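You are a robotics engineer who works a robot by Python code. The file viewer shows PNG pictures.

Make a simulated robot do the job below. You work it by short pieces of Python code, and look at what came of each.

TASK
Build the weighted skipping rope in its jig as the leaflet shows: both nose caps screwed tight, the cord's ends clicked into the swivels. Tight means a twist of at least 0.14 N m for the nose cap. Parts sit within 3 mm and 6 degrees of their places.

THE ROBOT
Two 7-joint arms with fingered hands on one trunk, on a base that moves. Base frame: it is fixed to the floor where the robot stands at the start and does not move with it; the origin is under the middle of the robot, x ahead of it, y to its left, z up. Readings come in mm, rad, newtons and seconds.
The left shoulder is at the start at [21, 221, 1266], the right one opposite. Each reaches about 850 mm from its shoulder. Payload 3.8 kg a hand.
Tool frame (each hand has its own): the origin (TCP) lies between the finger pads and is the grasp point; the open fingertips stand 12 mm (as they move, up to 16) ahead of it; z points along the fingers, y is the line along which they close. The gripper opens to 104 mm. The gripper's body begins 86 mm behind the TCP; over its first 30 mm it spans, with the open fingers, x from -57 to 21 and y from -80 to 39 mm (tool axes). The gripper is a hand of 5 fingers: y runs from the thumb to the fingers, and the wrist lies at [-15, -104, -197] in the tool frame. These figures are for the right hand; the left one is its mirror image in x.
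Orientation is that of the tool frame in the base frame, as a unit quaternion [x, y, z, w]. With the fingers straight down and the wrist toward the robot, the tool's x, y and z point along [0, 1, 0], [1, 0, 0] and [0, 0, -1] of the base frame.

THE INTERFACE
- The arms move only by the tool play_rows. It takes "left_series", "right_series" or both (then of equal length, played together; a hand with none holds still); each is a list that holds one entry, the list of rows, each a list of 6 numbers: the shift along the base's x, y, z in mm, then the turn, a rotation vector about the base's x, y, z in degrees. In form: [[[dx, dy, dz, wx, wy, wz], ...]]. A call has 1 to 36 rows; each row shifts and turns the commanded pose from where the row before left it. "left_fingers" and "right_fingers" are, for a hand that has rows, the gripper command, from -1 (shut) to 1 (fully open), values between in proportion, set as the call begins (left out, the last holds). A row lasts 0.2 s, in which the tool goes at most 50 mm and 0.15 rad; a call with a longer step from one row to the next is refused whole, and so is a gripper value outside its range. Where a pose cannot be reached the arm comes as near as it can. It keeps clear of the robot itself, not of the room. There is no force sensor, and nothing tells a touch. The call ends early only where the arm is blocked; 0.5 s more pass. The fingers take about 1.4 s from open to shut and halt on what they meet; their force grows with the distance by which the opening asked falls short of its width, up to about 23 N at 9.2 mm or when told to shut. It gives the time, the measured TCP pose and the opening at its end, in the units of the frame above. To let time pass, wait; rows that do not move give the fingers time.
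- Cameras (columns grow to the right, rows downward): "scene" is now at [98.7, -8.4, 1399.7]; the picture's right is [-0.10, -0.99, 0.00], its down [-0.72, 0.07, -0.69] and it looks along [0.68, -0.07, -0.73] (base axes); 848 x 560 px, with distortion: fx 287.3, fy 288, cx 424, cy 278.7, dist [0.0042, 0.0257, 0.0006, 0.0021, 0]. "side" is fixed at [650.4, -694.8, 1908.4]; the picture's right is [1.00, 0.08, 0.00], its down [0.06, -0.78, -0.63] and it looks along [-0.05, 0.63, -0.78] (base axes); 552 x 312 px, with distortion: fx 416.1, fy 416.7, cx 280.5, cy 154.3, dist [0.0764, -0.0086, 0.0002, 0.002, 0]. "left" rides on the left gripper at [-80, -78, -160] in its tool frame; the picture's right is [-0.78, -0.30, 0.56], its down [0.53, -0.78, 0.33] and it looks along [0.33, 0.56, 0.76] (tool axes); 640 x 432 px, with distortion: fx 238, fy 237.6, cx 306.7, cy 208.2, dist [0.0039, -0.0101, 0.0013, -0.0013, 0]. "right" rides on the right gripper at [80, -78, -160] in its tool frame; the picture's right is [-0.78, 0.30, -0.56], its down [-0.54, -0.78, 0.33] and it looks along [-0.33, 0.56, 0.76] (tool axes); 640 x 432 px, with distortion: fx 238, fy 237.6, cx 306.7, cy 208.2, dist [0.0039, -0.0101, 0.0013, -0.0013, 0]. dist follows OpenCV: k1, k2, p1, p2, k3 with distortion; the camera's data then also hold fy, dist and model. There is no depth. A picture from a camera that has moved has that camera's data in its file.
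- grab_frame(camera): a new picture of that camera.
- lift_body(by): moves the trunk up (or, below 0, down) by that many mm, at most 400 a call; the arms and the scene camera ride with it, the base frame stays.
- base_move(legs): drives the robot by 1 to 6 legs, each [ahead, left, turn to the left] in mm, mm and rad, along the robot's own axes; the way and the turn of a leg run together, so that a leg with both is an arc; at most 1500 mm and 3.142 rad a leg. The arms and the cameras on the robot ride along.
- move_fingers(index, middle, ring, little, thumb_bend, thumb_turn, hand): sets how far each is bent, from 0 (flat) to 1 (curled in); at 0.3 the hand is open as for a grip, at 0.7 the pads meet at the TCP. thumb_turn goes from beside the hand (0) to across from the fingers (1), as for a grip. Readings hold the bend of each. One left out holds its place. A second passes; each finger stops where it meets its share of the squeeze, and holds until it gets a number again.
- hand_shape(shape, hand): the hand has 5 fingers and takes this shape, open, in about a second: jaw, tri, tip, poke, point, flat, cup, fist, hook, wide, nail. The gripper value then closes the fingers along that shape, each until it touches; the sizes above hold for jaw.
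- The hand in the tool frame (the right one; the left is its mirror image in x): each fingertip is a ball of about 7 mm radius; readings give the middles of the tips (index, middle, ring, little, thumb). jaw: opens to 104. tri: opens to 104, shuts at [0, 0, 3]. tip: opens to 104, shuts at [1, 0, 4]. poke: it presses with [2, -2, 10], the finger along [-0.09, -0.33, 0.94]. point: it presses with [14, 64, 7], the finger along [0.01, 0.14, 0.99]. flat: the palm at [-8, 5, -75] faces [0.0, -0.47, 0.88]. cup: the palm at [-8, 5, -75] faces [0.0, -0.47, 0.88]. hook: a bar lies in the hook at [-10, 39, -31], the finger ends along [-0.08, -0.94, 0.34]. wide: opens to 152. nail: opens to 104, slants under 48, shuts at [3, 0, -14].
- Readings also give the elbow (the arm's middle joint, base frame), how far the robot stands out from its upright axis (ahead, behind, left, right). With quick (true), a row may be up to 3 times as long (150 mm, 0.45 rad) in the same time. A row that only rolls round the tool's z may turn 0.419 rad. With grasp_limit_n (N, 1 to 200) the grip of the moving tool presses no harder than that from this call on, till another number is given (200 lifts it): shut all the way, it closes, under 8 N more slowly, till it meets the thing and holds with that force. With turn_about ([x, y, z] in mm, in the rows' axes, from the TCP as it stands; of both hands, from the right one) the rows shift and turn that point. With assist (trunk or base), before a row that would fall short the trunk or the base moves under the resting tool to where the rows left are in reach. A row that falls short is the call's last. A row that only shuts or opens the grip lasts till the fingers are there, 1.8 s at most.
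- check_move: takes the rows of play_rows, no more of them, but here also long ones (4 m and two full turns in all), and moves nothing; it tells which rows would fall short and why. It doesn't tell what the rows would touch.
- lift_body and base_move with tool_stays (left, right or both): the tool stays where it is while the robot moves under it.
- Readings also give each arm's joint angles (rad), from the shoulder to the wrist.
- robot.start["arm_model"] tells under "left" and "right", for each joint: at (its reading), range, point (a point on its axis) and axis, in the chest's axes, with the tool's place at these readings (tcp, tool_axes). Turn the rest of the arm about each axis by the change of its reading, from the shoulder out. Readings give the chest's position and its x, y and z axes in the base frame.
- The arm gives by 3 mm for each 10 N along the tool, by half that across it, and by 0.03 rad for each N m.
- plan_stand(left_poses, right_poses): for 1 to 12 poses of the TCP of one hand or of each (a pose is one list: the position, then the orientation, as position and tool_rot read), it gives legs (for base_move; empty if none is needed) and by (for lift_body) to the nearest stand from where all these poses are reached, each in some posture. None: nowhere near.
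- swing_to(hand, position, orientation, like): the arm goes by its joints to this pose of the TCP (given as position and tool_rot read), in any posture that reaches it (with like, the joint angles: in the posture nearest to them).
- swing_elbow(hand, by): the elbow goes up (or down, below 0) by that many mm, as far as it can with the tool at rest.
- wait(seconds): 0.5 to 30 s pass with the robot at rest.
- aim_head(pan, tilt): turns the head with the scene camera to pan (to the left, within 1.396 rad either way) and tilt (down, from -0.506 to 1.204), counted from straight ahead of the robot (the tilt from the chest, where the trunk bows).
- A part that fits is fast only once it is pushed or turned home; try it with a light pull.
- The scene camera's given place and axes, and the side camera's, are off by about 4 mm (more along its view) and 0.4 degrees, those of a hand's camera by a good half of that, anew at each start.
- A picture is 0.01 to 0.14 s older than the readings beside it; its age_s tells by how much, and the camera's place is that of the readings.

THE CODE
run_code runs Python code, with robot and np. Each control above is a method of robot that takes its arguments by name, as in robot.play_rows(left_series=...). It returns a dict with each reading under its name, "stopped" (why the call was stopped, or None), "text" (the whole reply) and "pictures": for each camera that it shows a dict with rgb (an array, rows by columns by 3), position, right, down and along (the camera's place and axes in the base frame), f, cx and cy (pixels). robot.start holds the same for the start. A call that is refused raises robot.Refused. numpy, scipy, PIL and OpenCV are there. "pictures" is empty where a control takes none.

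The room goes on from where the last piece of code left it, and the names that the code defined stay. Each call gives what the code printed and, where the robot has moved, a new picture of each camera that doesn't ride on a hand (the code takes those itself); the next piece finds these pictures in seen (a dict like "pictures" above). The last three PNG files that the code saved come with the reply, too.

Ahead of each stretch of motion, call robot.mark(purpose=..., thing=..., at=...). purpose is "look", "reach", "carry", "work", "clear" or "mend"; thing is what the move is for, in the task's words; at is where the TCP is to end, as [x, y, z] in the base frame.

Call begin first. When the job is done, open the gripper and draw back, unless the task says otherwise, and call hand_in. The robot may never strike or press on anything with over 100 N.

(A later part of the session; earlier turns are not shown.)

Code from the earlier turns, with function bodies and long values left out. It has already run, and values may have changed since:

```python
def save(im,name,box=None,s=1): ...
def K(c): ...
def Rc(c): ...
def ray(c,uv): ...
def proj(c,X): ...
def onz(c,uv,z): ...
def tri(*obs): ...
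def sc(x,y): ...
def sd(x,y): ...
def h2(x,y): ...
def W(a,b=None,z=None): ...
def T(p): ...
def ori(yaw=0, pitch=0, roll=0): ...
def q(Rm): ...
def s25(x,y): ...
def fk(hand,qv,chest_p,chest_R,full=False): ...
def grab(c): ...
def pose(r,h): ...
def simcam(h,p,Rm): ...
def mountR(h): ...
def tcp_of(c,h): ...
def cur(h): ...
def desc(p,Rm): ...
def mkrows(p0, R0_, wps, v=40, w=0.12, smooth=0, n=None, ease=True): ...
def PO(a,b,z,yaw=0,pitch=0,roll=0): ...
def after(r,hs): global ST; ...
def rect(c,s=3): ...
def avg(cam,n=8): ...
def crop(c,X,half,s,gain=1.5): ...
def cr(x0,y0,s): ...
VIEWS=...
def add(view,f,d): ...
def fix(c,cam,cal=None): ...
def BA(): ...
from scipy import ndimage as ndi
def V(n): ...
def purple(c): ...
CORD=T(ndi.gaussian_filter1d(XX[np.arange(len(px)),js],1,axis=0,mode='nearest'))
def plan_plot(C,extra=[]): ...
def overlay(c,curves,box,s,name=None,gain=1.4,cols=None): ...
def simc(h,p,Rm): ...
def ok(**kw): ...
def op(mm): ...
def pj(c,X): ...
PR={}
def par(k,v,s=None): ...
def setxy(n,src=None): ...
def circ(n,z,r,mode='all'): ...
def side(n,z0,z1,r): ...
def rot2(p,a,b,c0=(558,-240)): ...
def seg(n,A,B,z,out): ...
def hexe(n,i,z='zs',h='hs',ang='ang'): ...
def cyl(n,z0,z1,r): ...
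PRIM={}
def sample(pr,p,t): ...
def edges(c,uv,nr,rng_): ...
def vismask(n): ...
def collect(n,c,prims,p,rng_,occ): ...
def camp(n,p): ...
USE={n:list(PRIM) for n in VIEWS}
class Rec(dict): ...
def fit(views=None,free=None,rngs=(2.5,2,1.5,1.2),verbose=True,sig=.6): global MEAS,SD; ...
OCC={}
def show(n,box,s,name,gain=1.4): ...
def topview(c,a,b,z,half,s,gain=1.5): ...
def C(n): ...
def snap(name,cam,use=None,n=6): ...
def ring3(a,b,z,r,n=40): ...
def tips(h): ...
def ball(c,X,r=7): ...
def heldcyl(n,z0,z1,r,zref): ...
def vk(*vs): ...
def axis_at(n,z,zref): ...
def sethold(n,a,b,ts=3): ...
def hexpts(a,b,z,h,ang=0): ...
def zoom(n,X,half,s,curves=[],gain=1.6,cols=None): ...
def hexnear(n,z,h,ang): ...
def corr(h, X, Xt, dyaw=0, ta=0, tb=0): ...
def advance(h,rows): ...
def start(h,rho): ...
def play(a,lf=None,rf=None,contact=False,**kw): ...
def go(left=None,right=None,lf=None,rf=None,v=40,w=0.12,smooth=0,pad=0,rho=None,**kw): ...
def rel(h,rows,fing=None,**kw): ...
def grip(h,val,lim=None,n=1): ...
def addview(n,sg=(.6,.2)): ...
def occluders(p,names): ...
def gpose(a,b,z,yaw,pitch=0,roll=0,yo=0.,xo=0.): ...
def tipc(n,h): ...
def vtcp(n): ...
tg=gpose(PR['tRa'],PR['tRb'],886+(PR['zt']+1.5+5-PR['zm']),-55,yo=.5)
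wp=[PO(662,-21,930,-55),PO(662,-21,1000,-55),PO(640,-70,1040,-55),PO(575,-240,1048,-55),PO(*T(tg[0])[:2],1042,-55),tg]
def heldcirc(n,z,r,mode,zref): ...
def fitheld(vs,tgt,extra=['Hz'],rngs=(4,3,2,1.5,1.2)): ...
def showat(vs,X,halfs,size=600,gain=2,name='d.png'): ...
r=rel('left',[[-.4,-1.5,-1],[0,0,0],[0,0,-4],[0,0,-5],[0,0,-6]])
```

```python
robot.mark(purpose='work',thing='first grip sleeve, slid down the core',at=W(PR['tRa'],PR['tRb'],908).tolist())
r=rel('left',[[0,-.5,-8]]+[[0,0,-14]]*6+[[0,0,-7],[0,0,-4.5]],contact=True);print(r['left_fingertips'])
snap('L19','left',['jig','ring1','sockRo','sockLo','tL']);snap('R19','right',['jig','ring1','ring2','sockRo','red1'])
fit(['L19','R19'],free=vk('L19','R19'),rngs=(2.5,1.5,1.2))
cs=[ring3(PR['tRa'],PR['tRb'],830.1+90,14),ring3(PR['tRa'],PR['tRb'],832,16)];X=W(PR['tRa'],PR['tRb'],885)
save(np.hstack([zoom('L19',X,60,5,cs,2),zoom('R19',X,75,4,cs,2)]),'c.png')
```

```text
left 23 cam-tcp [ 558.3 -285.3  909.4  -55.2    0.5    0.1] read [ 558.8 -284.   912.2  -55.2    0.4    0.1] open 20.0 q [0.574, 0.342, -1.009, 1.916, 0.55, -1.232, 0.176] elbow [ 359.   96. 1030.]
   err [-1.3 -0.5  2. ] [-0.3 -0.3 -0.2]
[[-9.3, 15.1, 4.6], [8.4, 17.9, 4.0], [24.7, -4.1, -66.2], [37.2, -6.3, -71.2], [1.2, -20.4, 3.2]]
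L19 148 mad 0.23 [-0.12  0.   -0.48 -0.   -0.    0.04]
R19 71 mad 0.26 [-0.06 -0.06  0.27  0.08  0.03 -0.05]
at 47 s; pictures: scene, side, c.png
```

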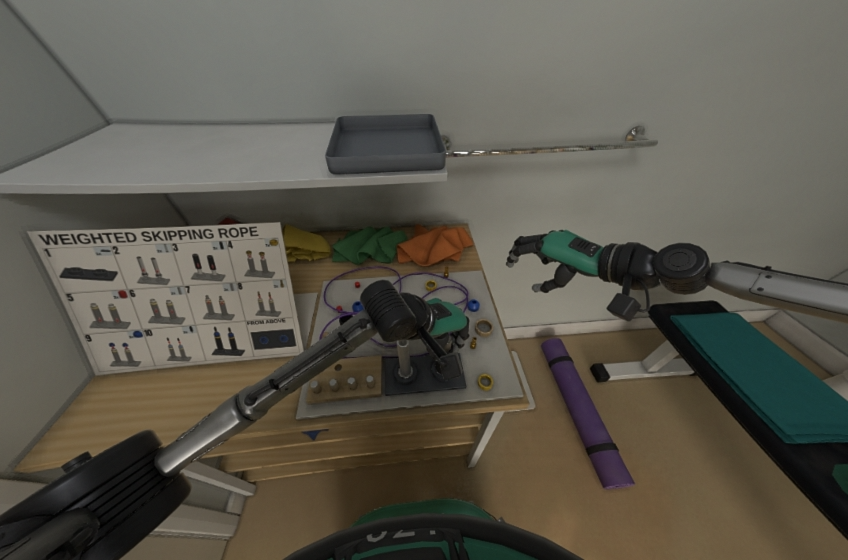

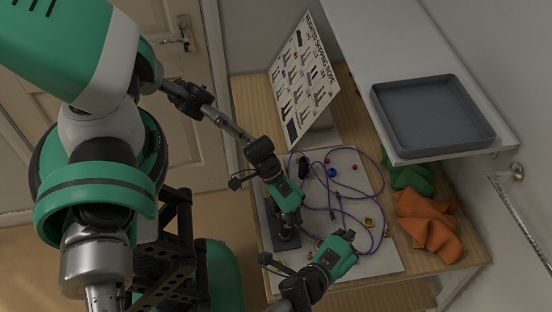

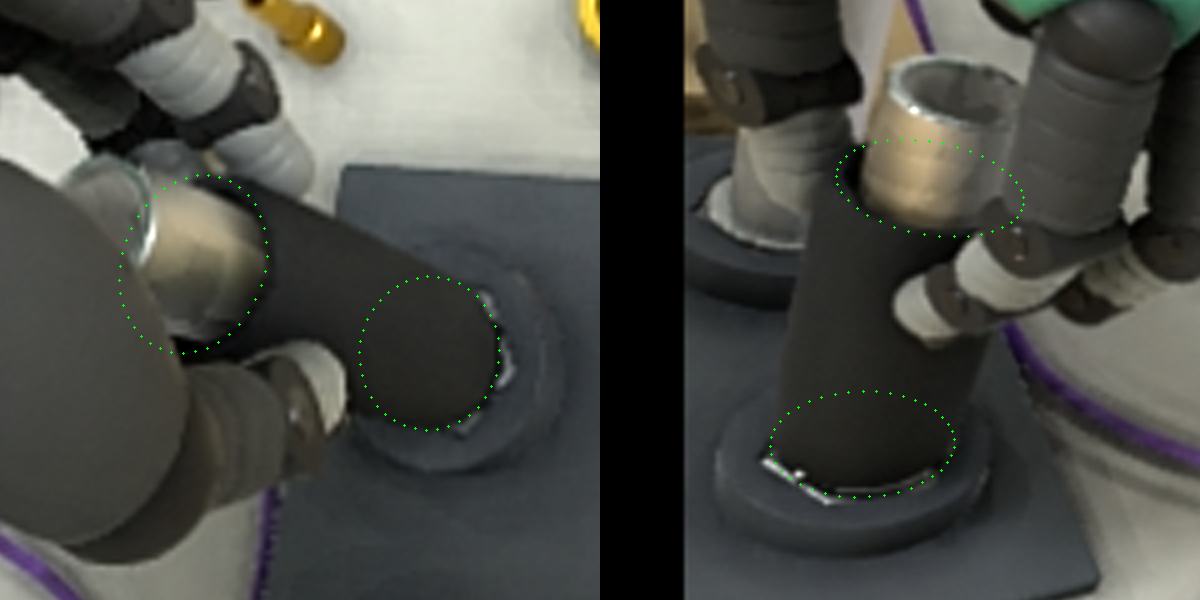

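```python
robot.mark(purpose='clear',thing='first grip sleeve',at=W(560,-283,965).tolist())
r=grip('left',op(50))
robot.mark(purpose='reach',thing='second grip sleeve',at=W(660,-83,886).tolist())
p,Rm=cur('left')
r=go(left=[PO(*T(p)[:2],960,-55),PO(575,-260,978,-52),PO(635,-130,975,-35),PO(648,-92,945,-25)],v=32)
snap('L20','left',['rack','jig','w1','w2','w3','w4','ring2','sleeve2','sockLo','red1','mat']);snap('R20','right',['jig','ring1','ring2','sockRo','red1','sleeve2','mat']);snap('S20','scene',['rack','jig','mat','w1','w2','w3','w4','ring1','ring2','sockRo','sockLo','red1']);snap('D20','side',['rack','jig','mat','ring1','ring2','red1','sleeve2'])
fit(['L20','R20','S20','D20'],free=vk('L20','R20','S20','D20'),rngs=(2.5,1.5,1.2))
def refit_cord(C0,views,iters=(3,2.5,2,1.5,1.5),lam=3.):
    Cc=C0.copy();N=len(Cc);pm={v:ndi.gaussian_filter(purple(VIEWS[v][1]),.6) for v in views}
    D2=np.diff(np.eye(N),3,axis=0);S=np.kron(D2.T@D2,np.eye(3))*lam
    for rg in iters:
        H=S+np.eye(3*N)*.01;g=S@Cc.ravel()
        for v in views:
            c=C(v);uv=pj(c,W(Cc));tg_=np.gradient(uv,axis=0);ln=np.linalg.norm(tg_,axis=1);nr=np.c_[-tg_[:,1],tg_[:,0]]/ln[:,None]
            hw=2*c['f']/np.linalg.norm(W(Cc)-c['position'],axis=1)
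            o=np.linspace(-1,1,21)[:,None]*(rg+hw+1)[None];val=np.array([ndi.map_coordinates(pm[v],(uv+nr*k[:,None])[:,::-1].T,order=1) for k in o])
            mx=val.max(0);val=np.clip(val-.4*mx,0,None)+1e-9;off=(val*o).sum(0)/val.sum(0);sdv=np.sqrt((val*(o-off)**2).sum(0)/val.sum(0))
            wgt=(mx>.08)*(sdv<.75*hw+.7)*((W(Cc)-c['position'])@c['along']>50)/(1+(off/1.5)**2)
            J=np.stack([((pj(c,W(Cc+e))-uv)*nr).sum(1) for e in np.eye(3)],1)
            for i in range(N):
                if wgt[i]>0: H[3*i:3*i+3,3*i:3*i+3]+=wgt[i]*np.outer(J[i],J[i]);g[3*i:3*i+3]-=wgt[i]*J[i]*off[i]
        Cc-=np.linalg.solve(H,g).reshape(-1,3)
    return Cc
def resamp(Cc,step=6):
    s=np.r_[0,np.cumsum(np.linalg.norm(np.diff(Cc,axis=0),axis=1))];t=np.arange(0,s[-1],step);return np.array([np.interp(t,s,Cc[:,k]) for k in range(3)]).T
CD0=refit_cord(resamp(CORD+[4,0,1]),['S0','D0','L0','L1','L2','R0','R1','L3','R3','S3','R4'])
CD1=refit_cord(CD0,['L20','R20','S20','D20'])
ii=np.where(CD0[:,2]>850)[0];print(np.c_[ii,CD0[ii],CD1[ii],np.linalg.norm(CD1[ii,:2]-[PR['sleeve2a'],PR['sleeve2b']],axis=1)].round(1))
overlay(C('L20'),[W(CD1)],(260,30,640,432),3,'l.png');overlay(C('R20'),[W(CD1)],(0,30,300,320),3.5,'r.png');
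```

```text
left 24 cam-tcp [ 559.  -283.8  907.3  -55.1    0.2   -0.1] read [ 558.6 -283.5  907.2  -55.2    0.2   -0.1] open 50.1 q [0.571, 0.344, -1.011, 1.915, 0.548, -1.23, 0.175] elbow [ 360.   94. 1033.]
   err [-0.6  1.  -0.1] [-0.2 -0.1 -0.1]
[[-8.4, 31.7, 4.2], [8.0, 32.4, 4.0], [25.1, -5.9, -55.7], [36.7, -8.5, -61.8], [0.6, -33.5, 3.4]]
left 25 cam-tcp [647.9 -92.4 944.3 -25.2  -0.1  -0.3] read [646.7 -91.3 945.5 -25.2   0.1  -0.2] open 50.1 q [0.48, 0.658, -0.642, 2.012, 0.599, -1.288, 0.375] elbow [ 325.  183. 1056.]
   err [-0.1 -0.4 -0.7] [-0.2  0.2 -0.2]
L20 348 mad 0.15 [-0.13 -0.06 -0.75  0.07  0.04  0.06]
R20 152 mad 0.2 [ 0.27 -0.09  0.07  0.01  0.01 -0.1 ]
S20 271 mad 0.18 [-0.01 -0.05  0.1  -0.02  0.03  0.05]
D20 200 mad 0.14 [ 0.    0.01 -0.02  0.05 -0.02  0.02]

[[ 121.   705.4 -155.5  852.   704.3 -156.6  852.8   85.5]
 [ 122.   702.  -152.5  856.2  700.7 -153.7  856.1   81.2]
 [ 123.   698.7 -149.4  860.5  697.5 -150.6  859.6   76.9]
 [ 124.   695.5 -146.3  864.7  694.8 -147.2  863.3   72.6]
 [ 125.   692.4 -143.1  868.8  692.4 -143.4  867.1   68.2]
 [ 126.   689.6 -139.6  872.9  690.2 -139.3  870.9   63.5]
 [ 127.   687.2 -135.7  876.7  687.9 -134.9  874.8   58.6]
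 [ 128.   684.9 -131.5  880.3  685.7 -130.3  878.5   53.4]
 [ 129.   682.6 -126.8  883.5  683.5 -125.4  882.2   48.1]
 [ 130.   680.4 -121.8  886.4  681.4 -120.3  885.8   42.6]
 [ 131.   678.3 -116.5  889.1  679.2 -115.1  889.1   37. ]
 [ 132.   676.3 -111.   891.6  676.9 -109.8  892.1   31.3]
 [ 133.   674.2 -105.2  893.8  674.4 -104.4  894.7   25.4]
 [ 134.   672.1  -99.4  895.7  671.8  -98.9  896.9   19.4]
 [ 135.   669.9  -93.5  897.3  669.2  -93.4  898.8   13.5]
 [ 136.   667.8  -87.5  898.6  666.9  -87.7  900.3    8.1]
 [ 137.   665.7  -81.6  899.6  664.8  -82.   901.5    5. ]
 [ 138.   663.8  -75.7  900.3  663.   -76.3  902.1    7.7]
 [ 139.   661.9  -70.1  900.6  661.2  -70.7  902.1   12.8]
 [ 140.   660.   -64.6  900.2  659.4  -65.2  901.3   18.3]
 [ 141.   658.1  -59.4  899.   657.7  -59.7  899.7   23.8]
 [ 142.   656.1  -54.3  897.   655.8  -54.5  897.4   29.3]
 [ 143.   654.   -49.5  894.2  653.8  -49.4  894.3   34.6]
 [ 144.   651.9  -44.8  890.8  651.7  -44.5  890.7   39.8]
 [ 145.   649.8  -40.4  886.8  649.5  -39.9  886.6   44.8]
 [ 146.   647.5  -36.3  882.4  647.1  -35.6  882.1   49.6]
 [ 147.   645.2  -32.5  877.7  644.7  -31.7  877.4   54. ]
 [ 148.   642.8  -29.3  872.7  642.3  -28.3  872.4   57.9]
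 [ 149.   640.3  -26.6  867.7  639.9  -25.7  867.3   61.2]
 [ 150.   637.9  -24.8  862.4  637.5  -24.   862.    63.6]
 [ 151.   635.4  -23.8  857.1  635.2  -23.1  856.5   65.2]
 [ 152.   633.1  -23.9  851.6  632.9  -23.3  850.8   66. ]]
at 51 s; pictures: scene, side, l.png, r.png
```

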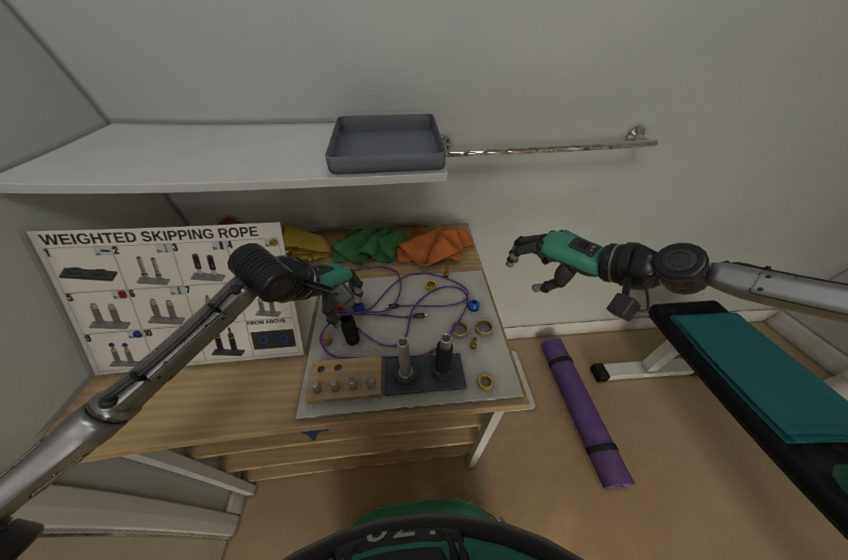

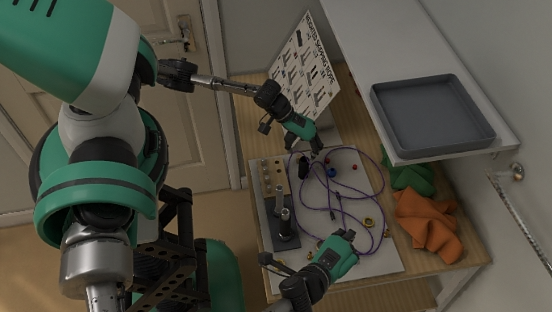

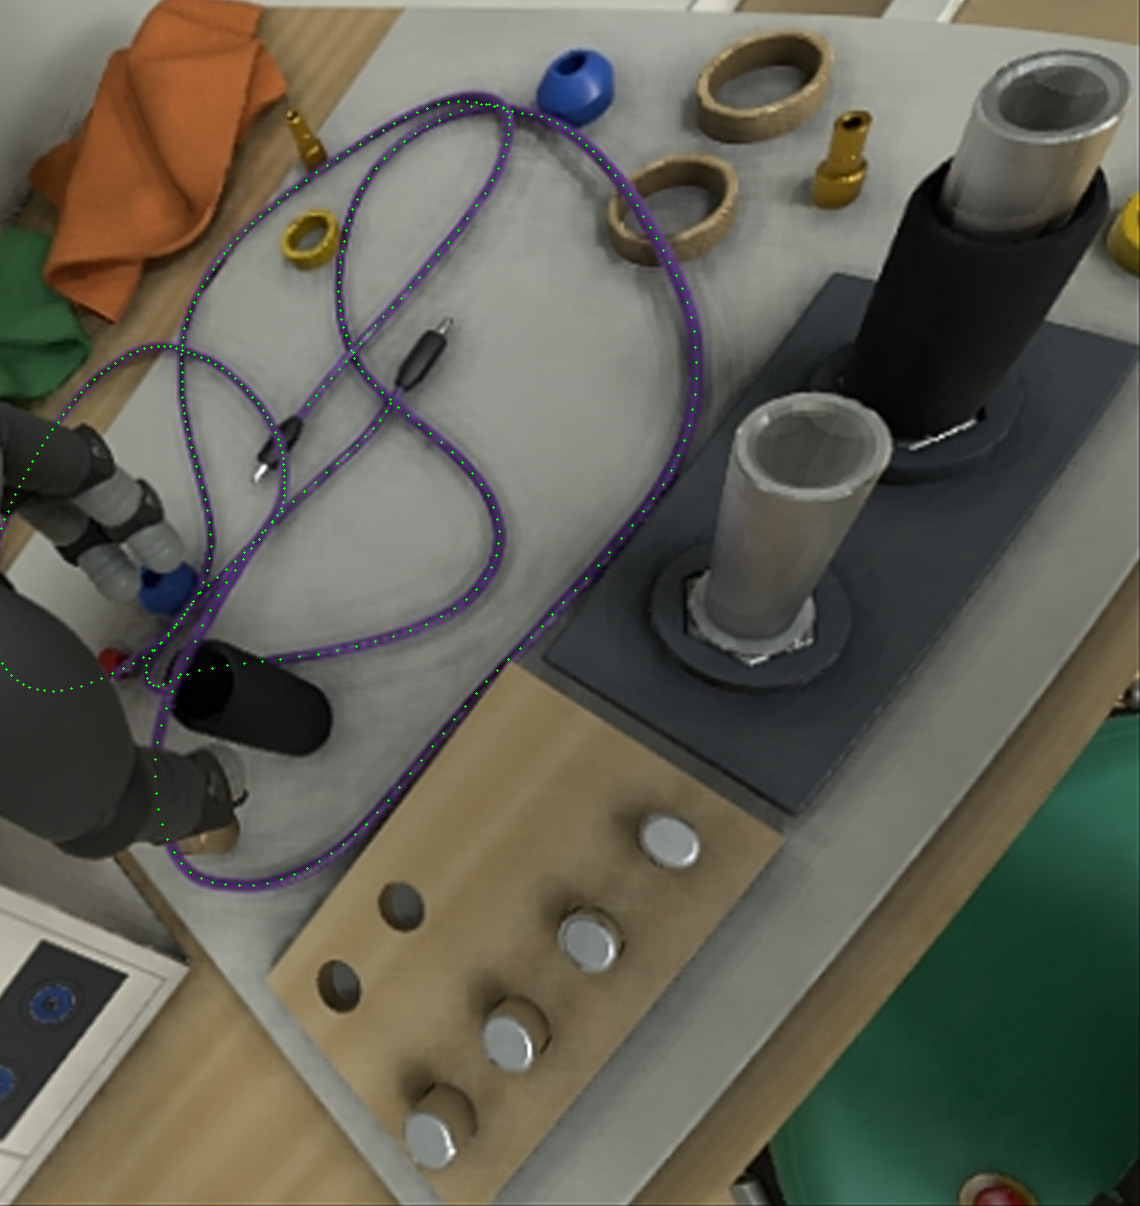

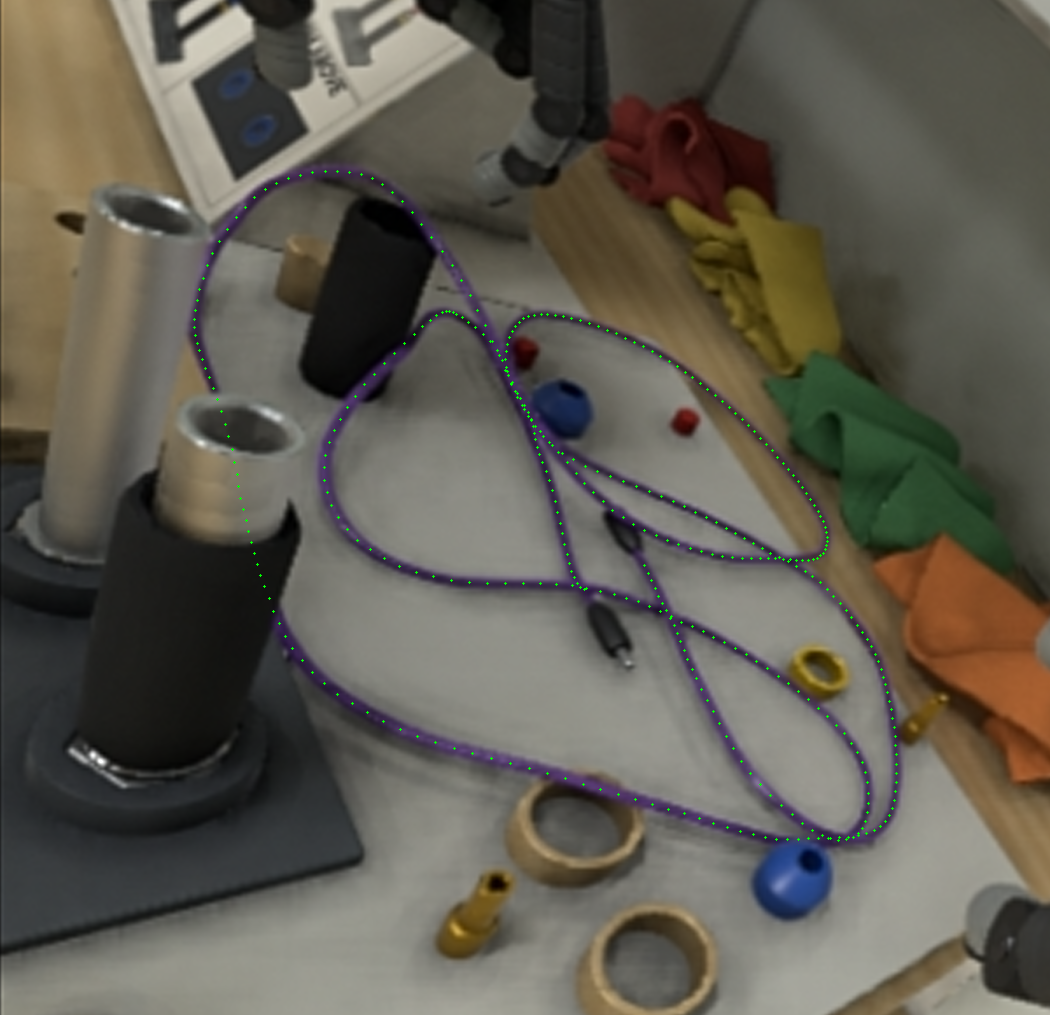

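```python
sa,sb=PR['sleeve2a'],PR['sleeve2b']
r=go(left=[PO(626,-120,920,0),PO(624,-125,900,3),PO(624,-125,877,3)],lf=op(46),v=20)
r=go(left=[PO(655,-122,877,3),PO(660,-112,877,3),gpose(sa,sb,880,3,yo=.5)],v=10)
snap('L21','left',['rack','jig','w1','w2','w3','w4','ring2','sleeve2','sockLo','red1','mat']);snap('R21','right',['jig','ring1','ring2','sockRo','red1','mat'])
fit(['L21','R21'],free=vk('L21','R21'),rngs=(2.5,1.5,1.2));print(desc(*vtcp('L21')))
overlay(C('L21'),tipc('L21','left')+[ring3(sa,sb,897.5,14)],(220,30,560,400),3,'l.png');overlay(C('R21'),[],(0,10,300,300),3.5,'r.png');
```

```text
left 26 cam-tcp [ 623.  -124.8  877.     2.5    0.    -0.3] read [ 621.9 -124.5  876.8    2.6   -0.    -0.2] open 45.4 q [0.346, 0.457, -0.78, 1.97, 0.045, -1.433, 0.911] elbow [ 304.  131. 1016.]
   err [-1.   0.2  0. ] [-0.3 -0.1 -0.5]
left 27 cam-tcp [659.8 -83.1 880.1   2.6   0.1  -0.2] read [659.9 -82.6 879.4   2.6  -0.   -0.2] open 45.4 q [0.38, 0.508, -0.693, 1.899, 0.152, -1.358, 0.826] elbow [ 312.  145. 1025.]
   err [0.2 0.3 0.1] [-0.2 -0.1 -0.4]
L21 291 mad 0.22 [ 0.17  0.13 -1.18  0.03  0.05 -0.13]
R21 100 mad 0.25 [-0.   -0.14  0.24  0.02 -0.01 -0.05]

[658.9 -83.4 881.    2.5   0.   -0.1]
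at 55 s; pictures: scene, side, l.png, r.png
```

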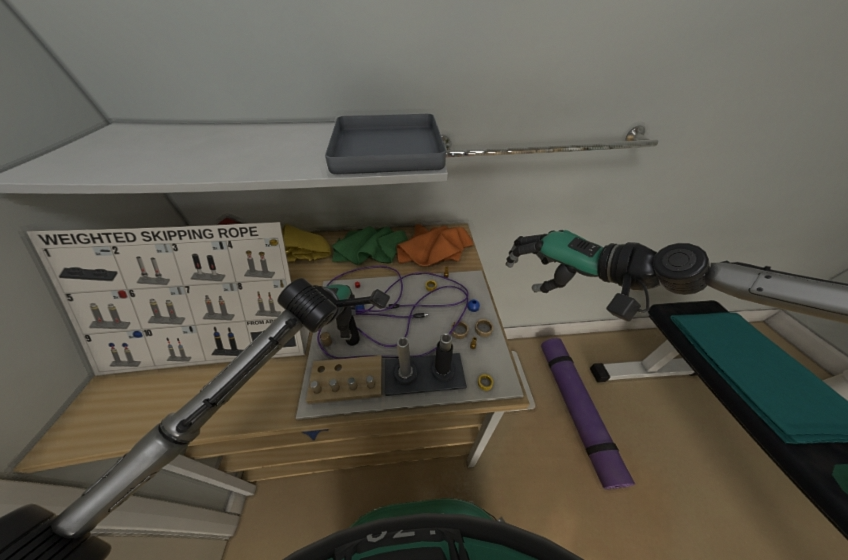

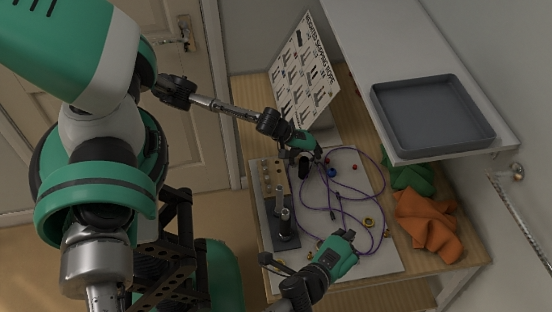

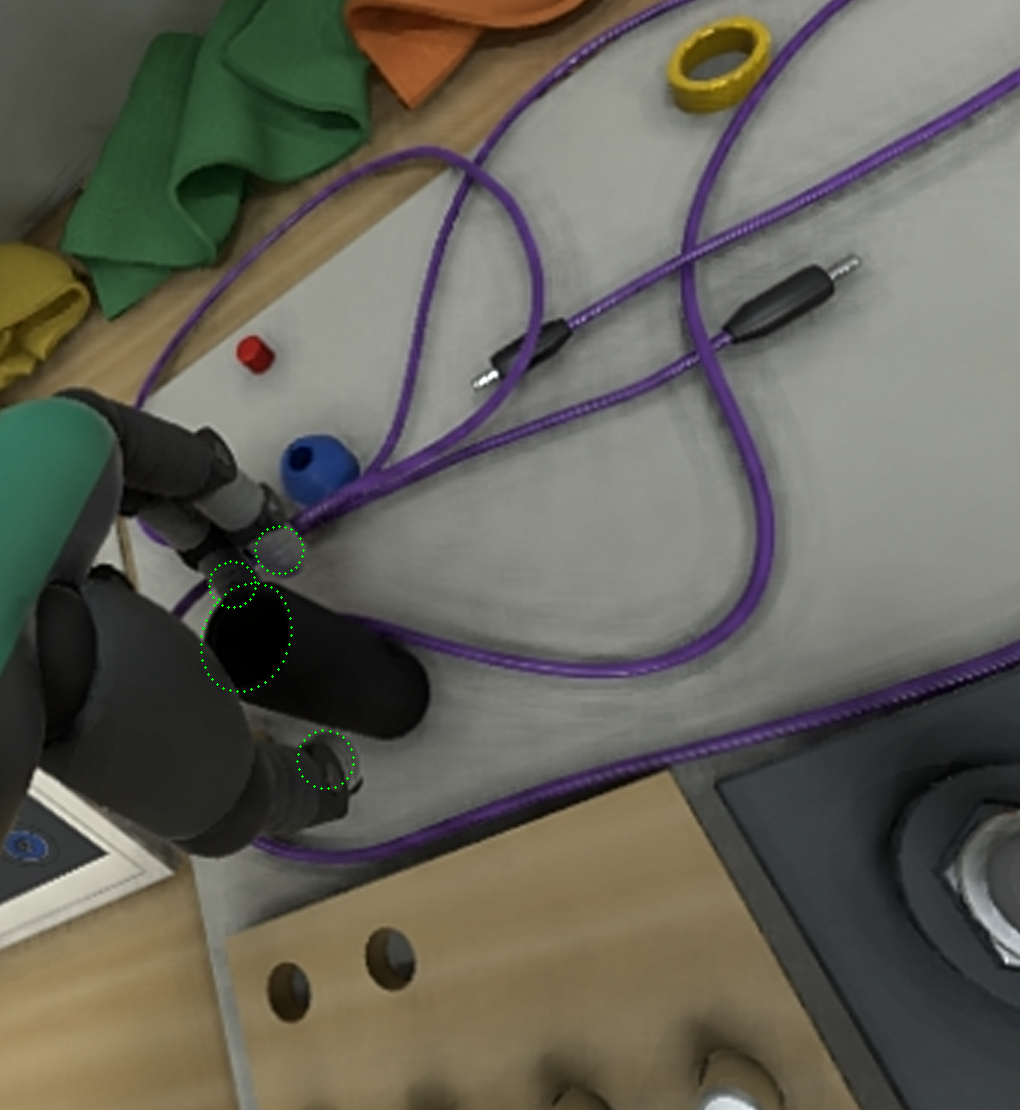

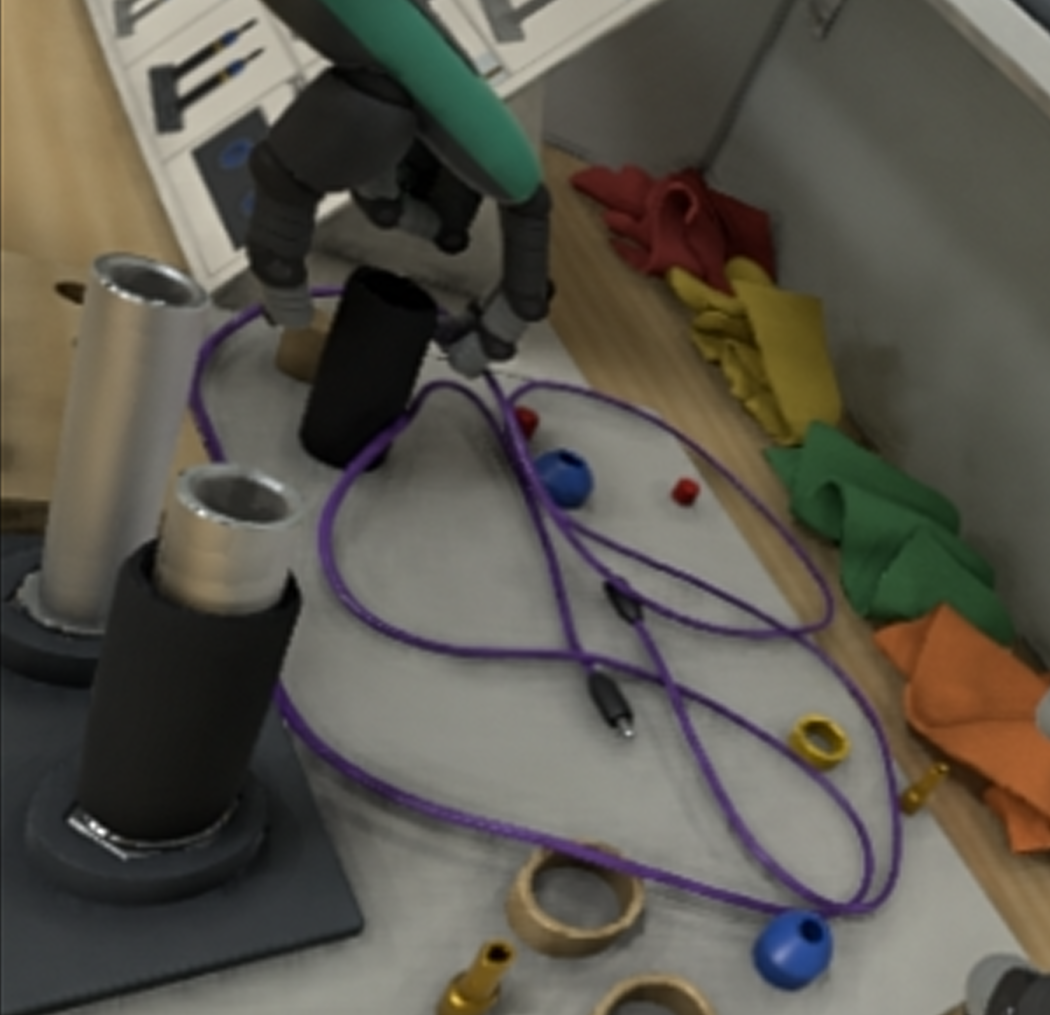

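```python
r=rel('left',[[.5,0,0]]+[[0,0,0]]*5,-1,grasp_limit_n=15);print(r['left_fingertips'])
robot.mark(purpose='carry',thing='second grip sleeve onto the left core',at=W(PR['tLa'],PR['tLb'],903).tolist())
p,Rm=cur('left');a0,b0,z0=T(p)
tg=gpose(PR['tLa'],PR['tLb'],z0+(PR['zt']+1.5+5-PR['zm']),-50,yo=0);print(desc(*tg))
wp=[PO(a0,b0,925,3),PO(a0-5,b0-3,990,-8),PO(625,-120,1035,-30),PO(570,-190,1042,-50),PO(*T(tg[0])[:2],1034,-50),tg]
r=go(left=wp,v=22);print(r['left_fingertips'])
snap('L22','left',['rack','jig','ring1','sockRo','sockLo','tR','red1','w4','w3']);snap('R22','right',['jig','ring1','ring2','sockRo','tLs','red1','tR'])
PRIM['tRt']=[circ('tR','zt','rc','far'),('side','tR',lambda p:(p['tRa'],p['tRb'],925,942,p['rc']),None)]
PRIM['tLt']=[circ('tL','zt','rc','far'),('side','tL',lambda p:(p['tLa'],p['tLb'],925,942,p['rc']),None)]
for v in('L22','R22'): USE[v]=[k if k!='tR' else 'tRt' for k in USE[v]];OCC[v]=[('slR',PR['tRa'],PR['tRb'],830,921,17)]
sethold('H',PR['tLa'],PR['tLb']);par('Hz',951)
PRIM['H']=[heldcyl('H',952,1015,'rsl',944),heldcirc('H','Hz','rsl','near',944)]
fitheld(['L22','R22'],'tL');showat(['L22','R22'],[PR['Ha'],PR['Hb'],975],[60,75])
```

```text
left 28 cam-tcp [660.4 -83.5 880.3   2.6   0.1  -0.2] read [659.5 -82.4 880.9   2.6  -0.   -0.2] open 22.0 q [0.384, 0.506, -0.693, 1.895, 0.154, -1.358, 0.824] elbow [ 314.  144. 1023.]
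   err [ 0.2 -0.   0.2] [-0.2 -0.1 -0.4]
[[-9.4, 17.6, 4.1], [9.0, 18.6, 4.0], [25.3, -7.1, -63.4], [36.0, -7.1, -68.4], [0.0, -20.2, 2.8]]
[ 559.6 -203.1 1020.8  -50.    -0.     0. ]
left 29 cam-tcp [ 560.2 -203.3 1020.   -50.1    0.1   -0.3] read [ 559.5 -202.2 1021.2  -50.2    0.1   -0.2] open 21.4 q [0.611, 0.478, -0.742, 2.208, 0.744, -1.529, 0.225] elbow [ 366.  137. 1053.]
   err [ 0.7 -0.2 -0.8] [-0.3  0.2 -0.1]
[[-9.4, 17.6, 4.1], [9.0, 18.6, 4.0], [24.9, -4.3, -64.5], [36.8, -5.5, -70.6], [0.0, -20.2, 2.8]]
L22 240 mad 0.2 [-0.04 -0.32 -1.07  0.09 -0.05 -0.  ]
R22 165 mad 0.27 [-0.01 -0.2  -0.03  0.12 -0.   -0.17]
Ha 560.2(0.2), Hb -202.3(0.3), Hta -0.9(0.3), Htb -0.6(0.4), Hz 950.6(0.4)
OFF 0.62 0.79 tilt -0.9 -0.6
at 61 s; pictures: scene, side, d.png
```

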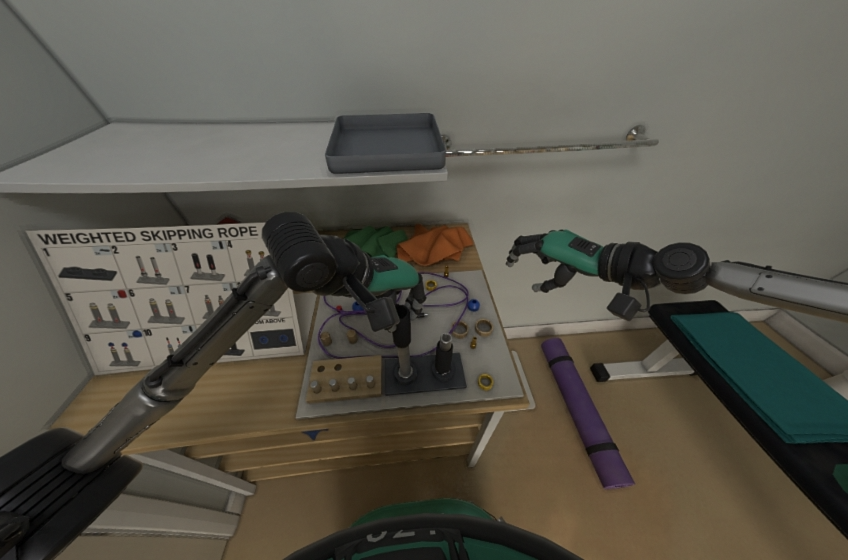

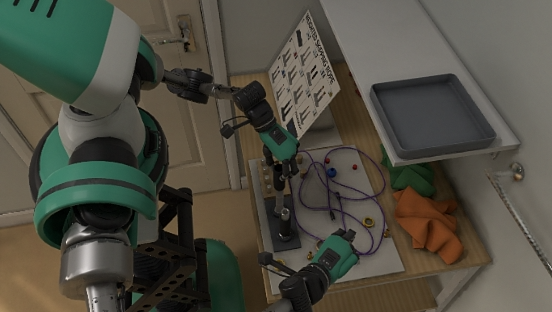

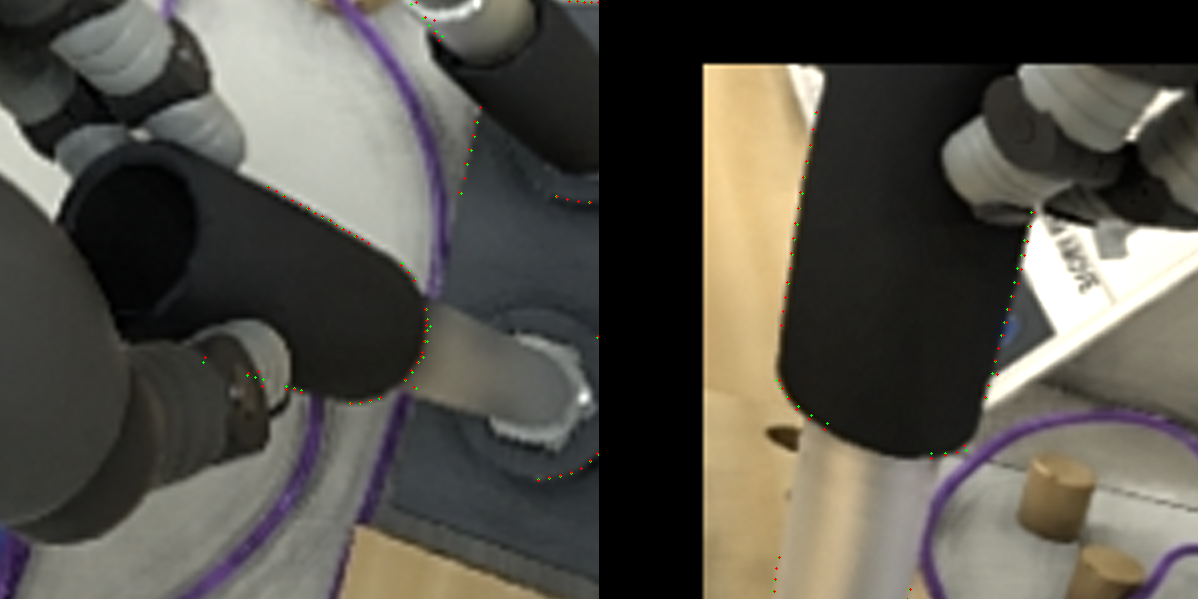

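```python
robot.mark(purpose='work',thing='second grip sleeve, slid down the core',at=W(PR['tLa'],PR['tLb'],902).tolist())
r=rel('left',[[-.5,-.8,-1,-.4,.6,0],[0,0,-2],[0,0,-4],[0,0,-6]],contact=True);print(r['left_fingertips'])
snap('L23','left',USE['L22']);snap('R23','right',USE['R22']);PR['Hz']-=13;OCC['L23']=OCC['R23']=OCC['L22']
PRIM['H']=[heldcyl('H',940,1002,'rsl',944),heldcirc('H','Hz','rsl','near',944)]
fitheld(['L23','R23'],'tL')
if PR['Hz']<940 and abs(PR['Hta'])<3 and abs(PR['Htb'])<3:
    r=rel('left',[[0,0,-9]]+[[0,0,-14]]*6+[[0,0,-7.5],[0,0,-4.5]],contact=True);print(r['left_fingertips'])
    snap('R24','right',['jig','ring1','ring2','sockRo','red1'])
    cs=[ring3(PR['tLa'],PR['tLb'],830.1+90,14),ring3(PR['tLa'],PR['tLb'],832,16)];X=W(PR['tLa'],PR['tLb'],885)
    save(zoom('R24',X,75,6,cs,2),'c.png')
X=W(PR['ring1a'],PR['ring1b'],812);cs=[ring3(PR['ring1a'],PR['ring1b'],PR['zm'],15.4,30),ring3(PR['ring1a'],PR['ring1b'],PR['zm']+9,13.5,30)]
X2=W(PR['ring2a'],PR['ring2b'],812);cs2=[ring3(PR['ring2a'],PR['ring2b'],PR['zm'],15.4,30),ring3(PR['ring2a'],PR['ring2b'],PR['zm']+9,13.5,30)]
save(np.hstack([zoom('L14',X,22,10,cs),zoom('L21',X2,22,10,cs2),zoom('R6',X,22,10,cs)]),'d.png')
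```

```text
left 30 cam-tcp [ 558.6 -203.8 1006.9  -50.1   -0.3   -0.6] read [ 558.7 -202.8 1007.   -50.1   -0.3   -0.6] open 21.4 q [0.59, 0.483, -0.754, 2.194, 0.728, -1.503, 0.216] elbow [ 358.  138. 1049.]
   err [-0.5  0.1 -0.8] [ 0.2  0.1 -0.1]
[[-9.4, 17.6, 4.1], [9.0, 18.6, 4.0], [24.9, -4.3, -64.5], [36.8, -5.5, -70.6], [0.0, -20.2, 2.8]]
L23 238 mad 0.17 [-0.17 -0.34 -1.16 -0.03  0.07 -0.11]
R23 167 mad 0.24 [-0.03 -0.2  -0.12  0.1  -0.02 -0.13]
Ha 559.3(0.2), Hb -203.0(0.3), Hta -0.8(0.3), Htb -1.0(0.4), Hz 937.0(0.4)
OFF -0.25 0.05 tilt -0.8 -1.0
left 31 cam-tcp [ 558.8 -203.9  903.9  -50.1   -0.3   -0.6] read [ 558.2 -201.   905.1  -50.1   -0.2   -0.7] open 21.4 q [0.424, 0.532, -0.843, 2.066, 0.593, -1.229, 0.138] elbow [ 320.  150. 1030.]
   err [-0.3 -0.   1.2] [ 0.2  0.  -0.1]
[[-9.4, 17.6, 4.1], [9.0, 18.6, 4.0], [24.9, -4.3, -64.5], [36.8, -5.5, -70.6], [0.0, -20.2, 2.8]]
at 64 s; pictures: scene, side, c.png, d.png
```

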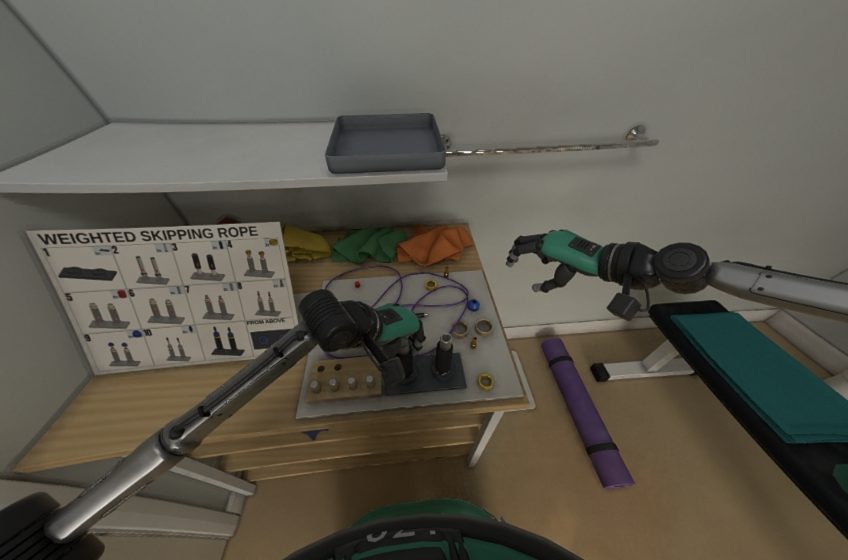

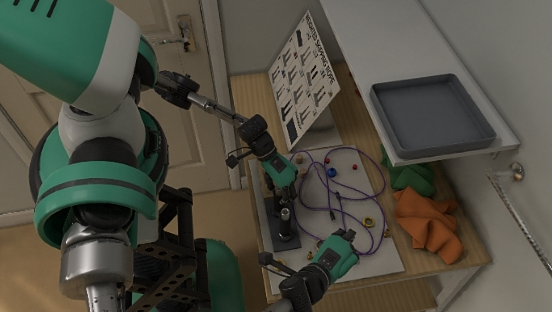

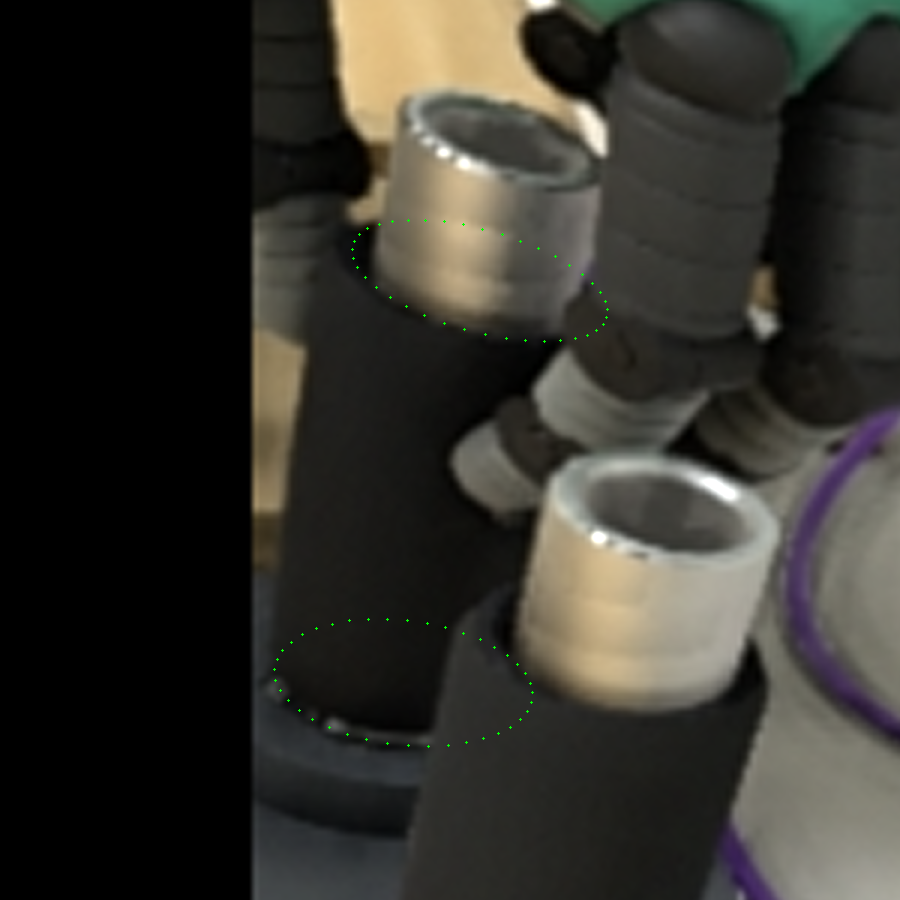

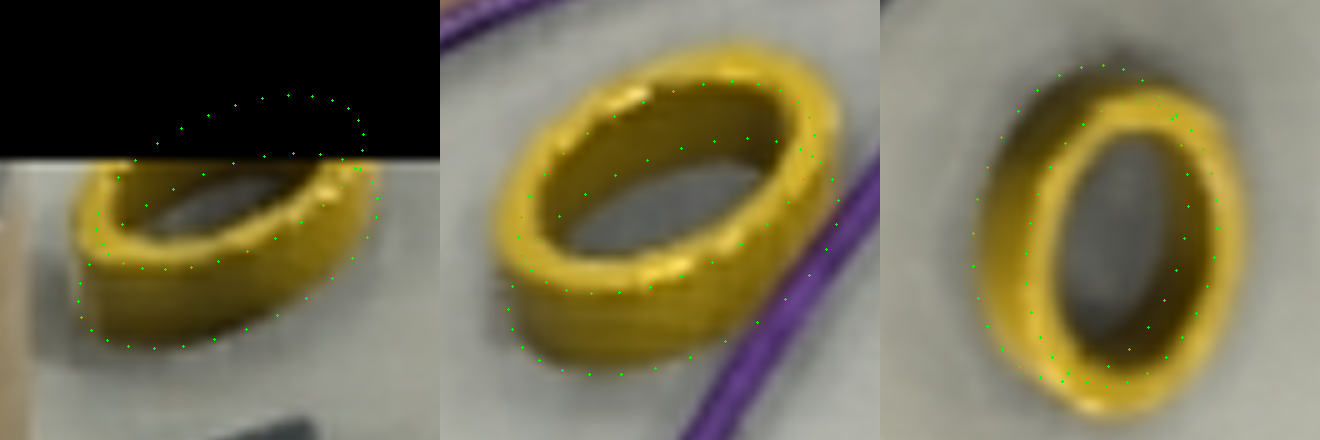

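```python
PR['zring']=819;par('zringi',819.5);par('ri',11.8)
for n in ('ring1','ring2'): PRIM[n]=cyl(n,'zring0','zring','ro')+[circ(n,'zringi','ri','far')]
RV=['L21','R6','R11','R3','R4','R14','L3','L17','R1','L1','L14']
fit(RV,free=['ring1a','ring1b','ring2a','ring2b','zring','zring0','ro','ri','zringi'],rngs=(2,1.5,1.2,1),verbose=False)
print({k:round(PR[k],1) for k in ['ring1a','ring1b','ring2a','ring2b','zring','zring0','ro','ri','zringi','zm']})
robot.mark(purpose='clear',thing='second grip sleeve',at=W(655,-30,1005).tolist())
r=grip('left',op(50));p,Rm=cur('left')
LW=PO(655,-40,1005,-40,26)
r=go(left=[PO(*T(p)[:2],965,-50),PO(585,-160,985,-48,6),LW])
tg=gpose(PR['ring1a'],PR['ring1b'],835,10,yo=.3)
robot.mark(purpose='reach',thing='first ring',at=(tg[0]-[0,0,15]).tolist())
r=go(right=[PO(545,-385,910,15,3),PO(*T(tg[0])[:2],870,10),tg],rf=op(46),v=32)
snap('R25','right',['rack','jig','ring1','sockRo','sockLo','mat','w4','w3','ring2']);snap('L25','left',['rack','jig','w1','w2','w3','w4','ring2','sockLo','red1','mat','tLt','tRt'])
SLV=[('slR',PR['tRa'],PR['tRb'],830,921,17),('slL',PR['tLa'],PR['tLb'],830,921,17)]
OCC['R25']=OCC['L25']=SLV
fit(['R25','L25'],free=vk('R25','L25'),rngs=(2.5,1.5,1.2));print(desc(*vtcp('R25')))
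save(np.clip(VIEWS['L25'][1]['rgb']*1.3,0,255),'l.png',s=2);show('R25',(0,0,420,432),2.5,'r.png');
```

```text
{'ring1a': np.float64(526.7), 'ring1b': np.float64(-368.7), 'ring2a': np.float64(809.9), 'ring2b': np.float64(-286.7), 'zring': np.float64(818.1), 'zring0': np.float64(809.1), 'ro': np.float64(15.4), 'ri': np.float64(11.6), 'zringi': np.float64(819.5), 'zm': np.float64(808.2)}
left 32 cam-tcp [ 558.6 -202.9  902.9  -50.    -0.3   -0.6] read [ 558.9 -202.   903.2  -50.1   -0.3   -0.6] open 50.0 q [0.422, 0.532, -0.843, 2.065, 0.593, -1.227, 0.138] elbow [ 316.  150. 1029.]
   err [-0.5  0.9  0.1] [ 0.2  0.1 -0. ]
[[-8.7, 32.7, 4.1], [8.1, 31.9, 3.4], [25.7, -7.5, -57.0], [35.9, -7.3, -63.2], [0.8, -33.0, 3.0]]
left 33 cam-tcp [ 655.9  -40.1 1004.4  -40.1   26.2    0.1] read [ 655.8  -38.6 1005.8  -40.3   26.2    0.1] open 50.3 q [0.126, 0.96, -0.274, 2.115, 1.105, -0.654, -0.155] elbow [ 247.  252. 1094.]
   err [ 0.9 -0.1 -0.6] [-0.1 -0.2 -0.1]
right 34 cam-tcp [ 526.3 -367.6  835.2   10.3    0.4   -0. ] read [ 527.1 -369.9  837.1   10.4    0.3   -0.1] open 44.6 q [0.817, 1.159, -1.58, 2.243, 0.148, -0.977, 1.358] elbow [ 300. -676. 1163.]
   err [-0.1  1.1  0.2] [ 0.  -0.4  0.3]
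R25 90 mad 0.13 [ 0.35  0.31  0.07  0.03 -0.13  0.05]
L25 274 mad 0.15 [-0.82  0.5  -1.08  0.11 -0.   -0.06]

[ 526.4 -368.4  835.5   10.3    0.4   -0.2]
at 70 s; pictures: scene, side, l.png, r.png
```

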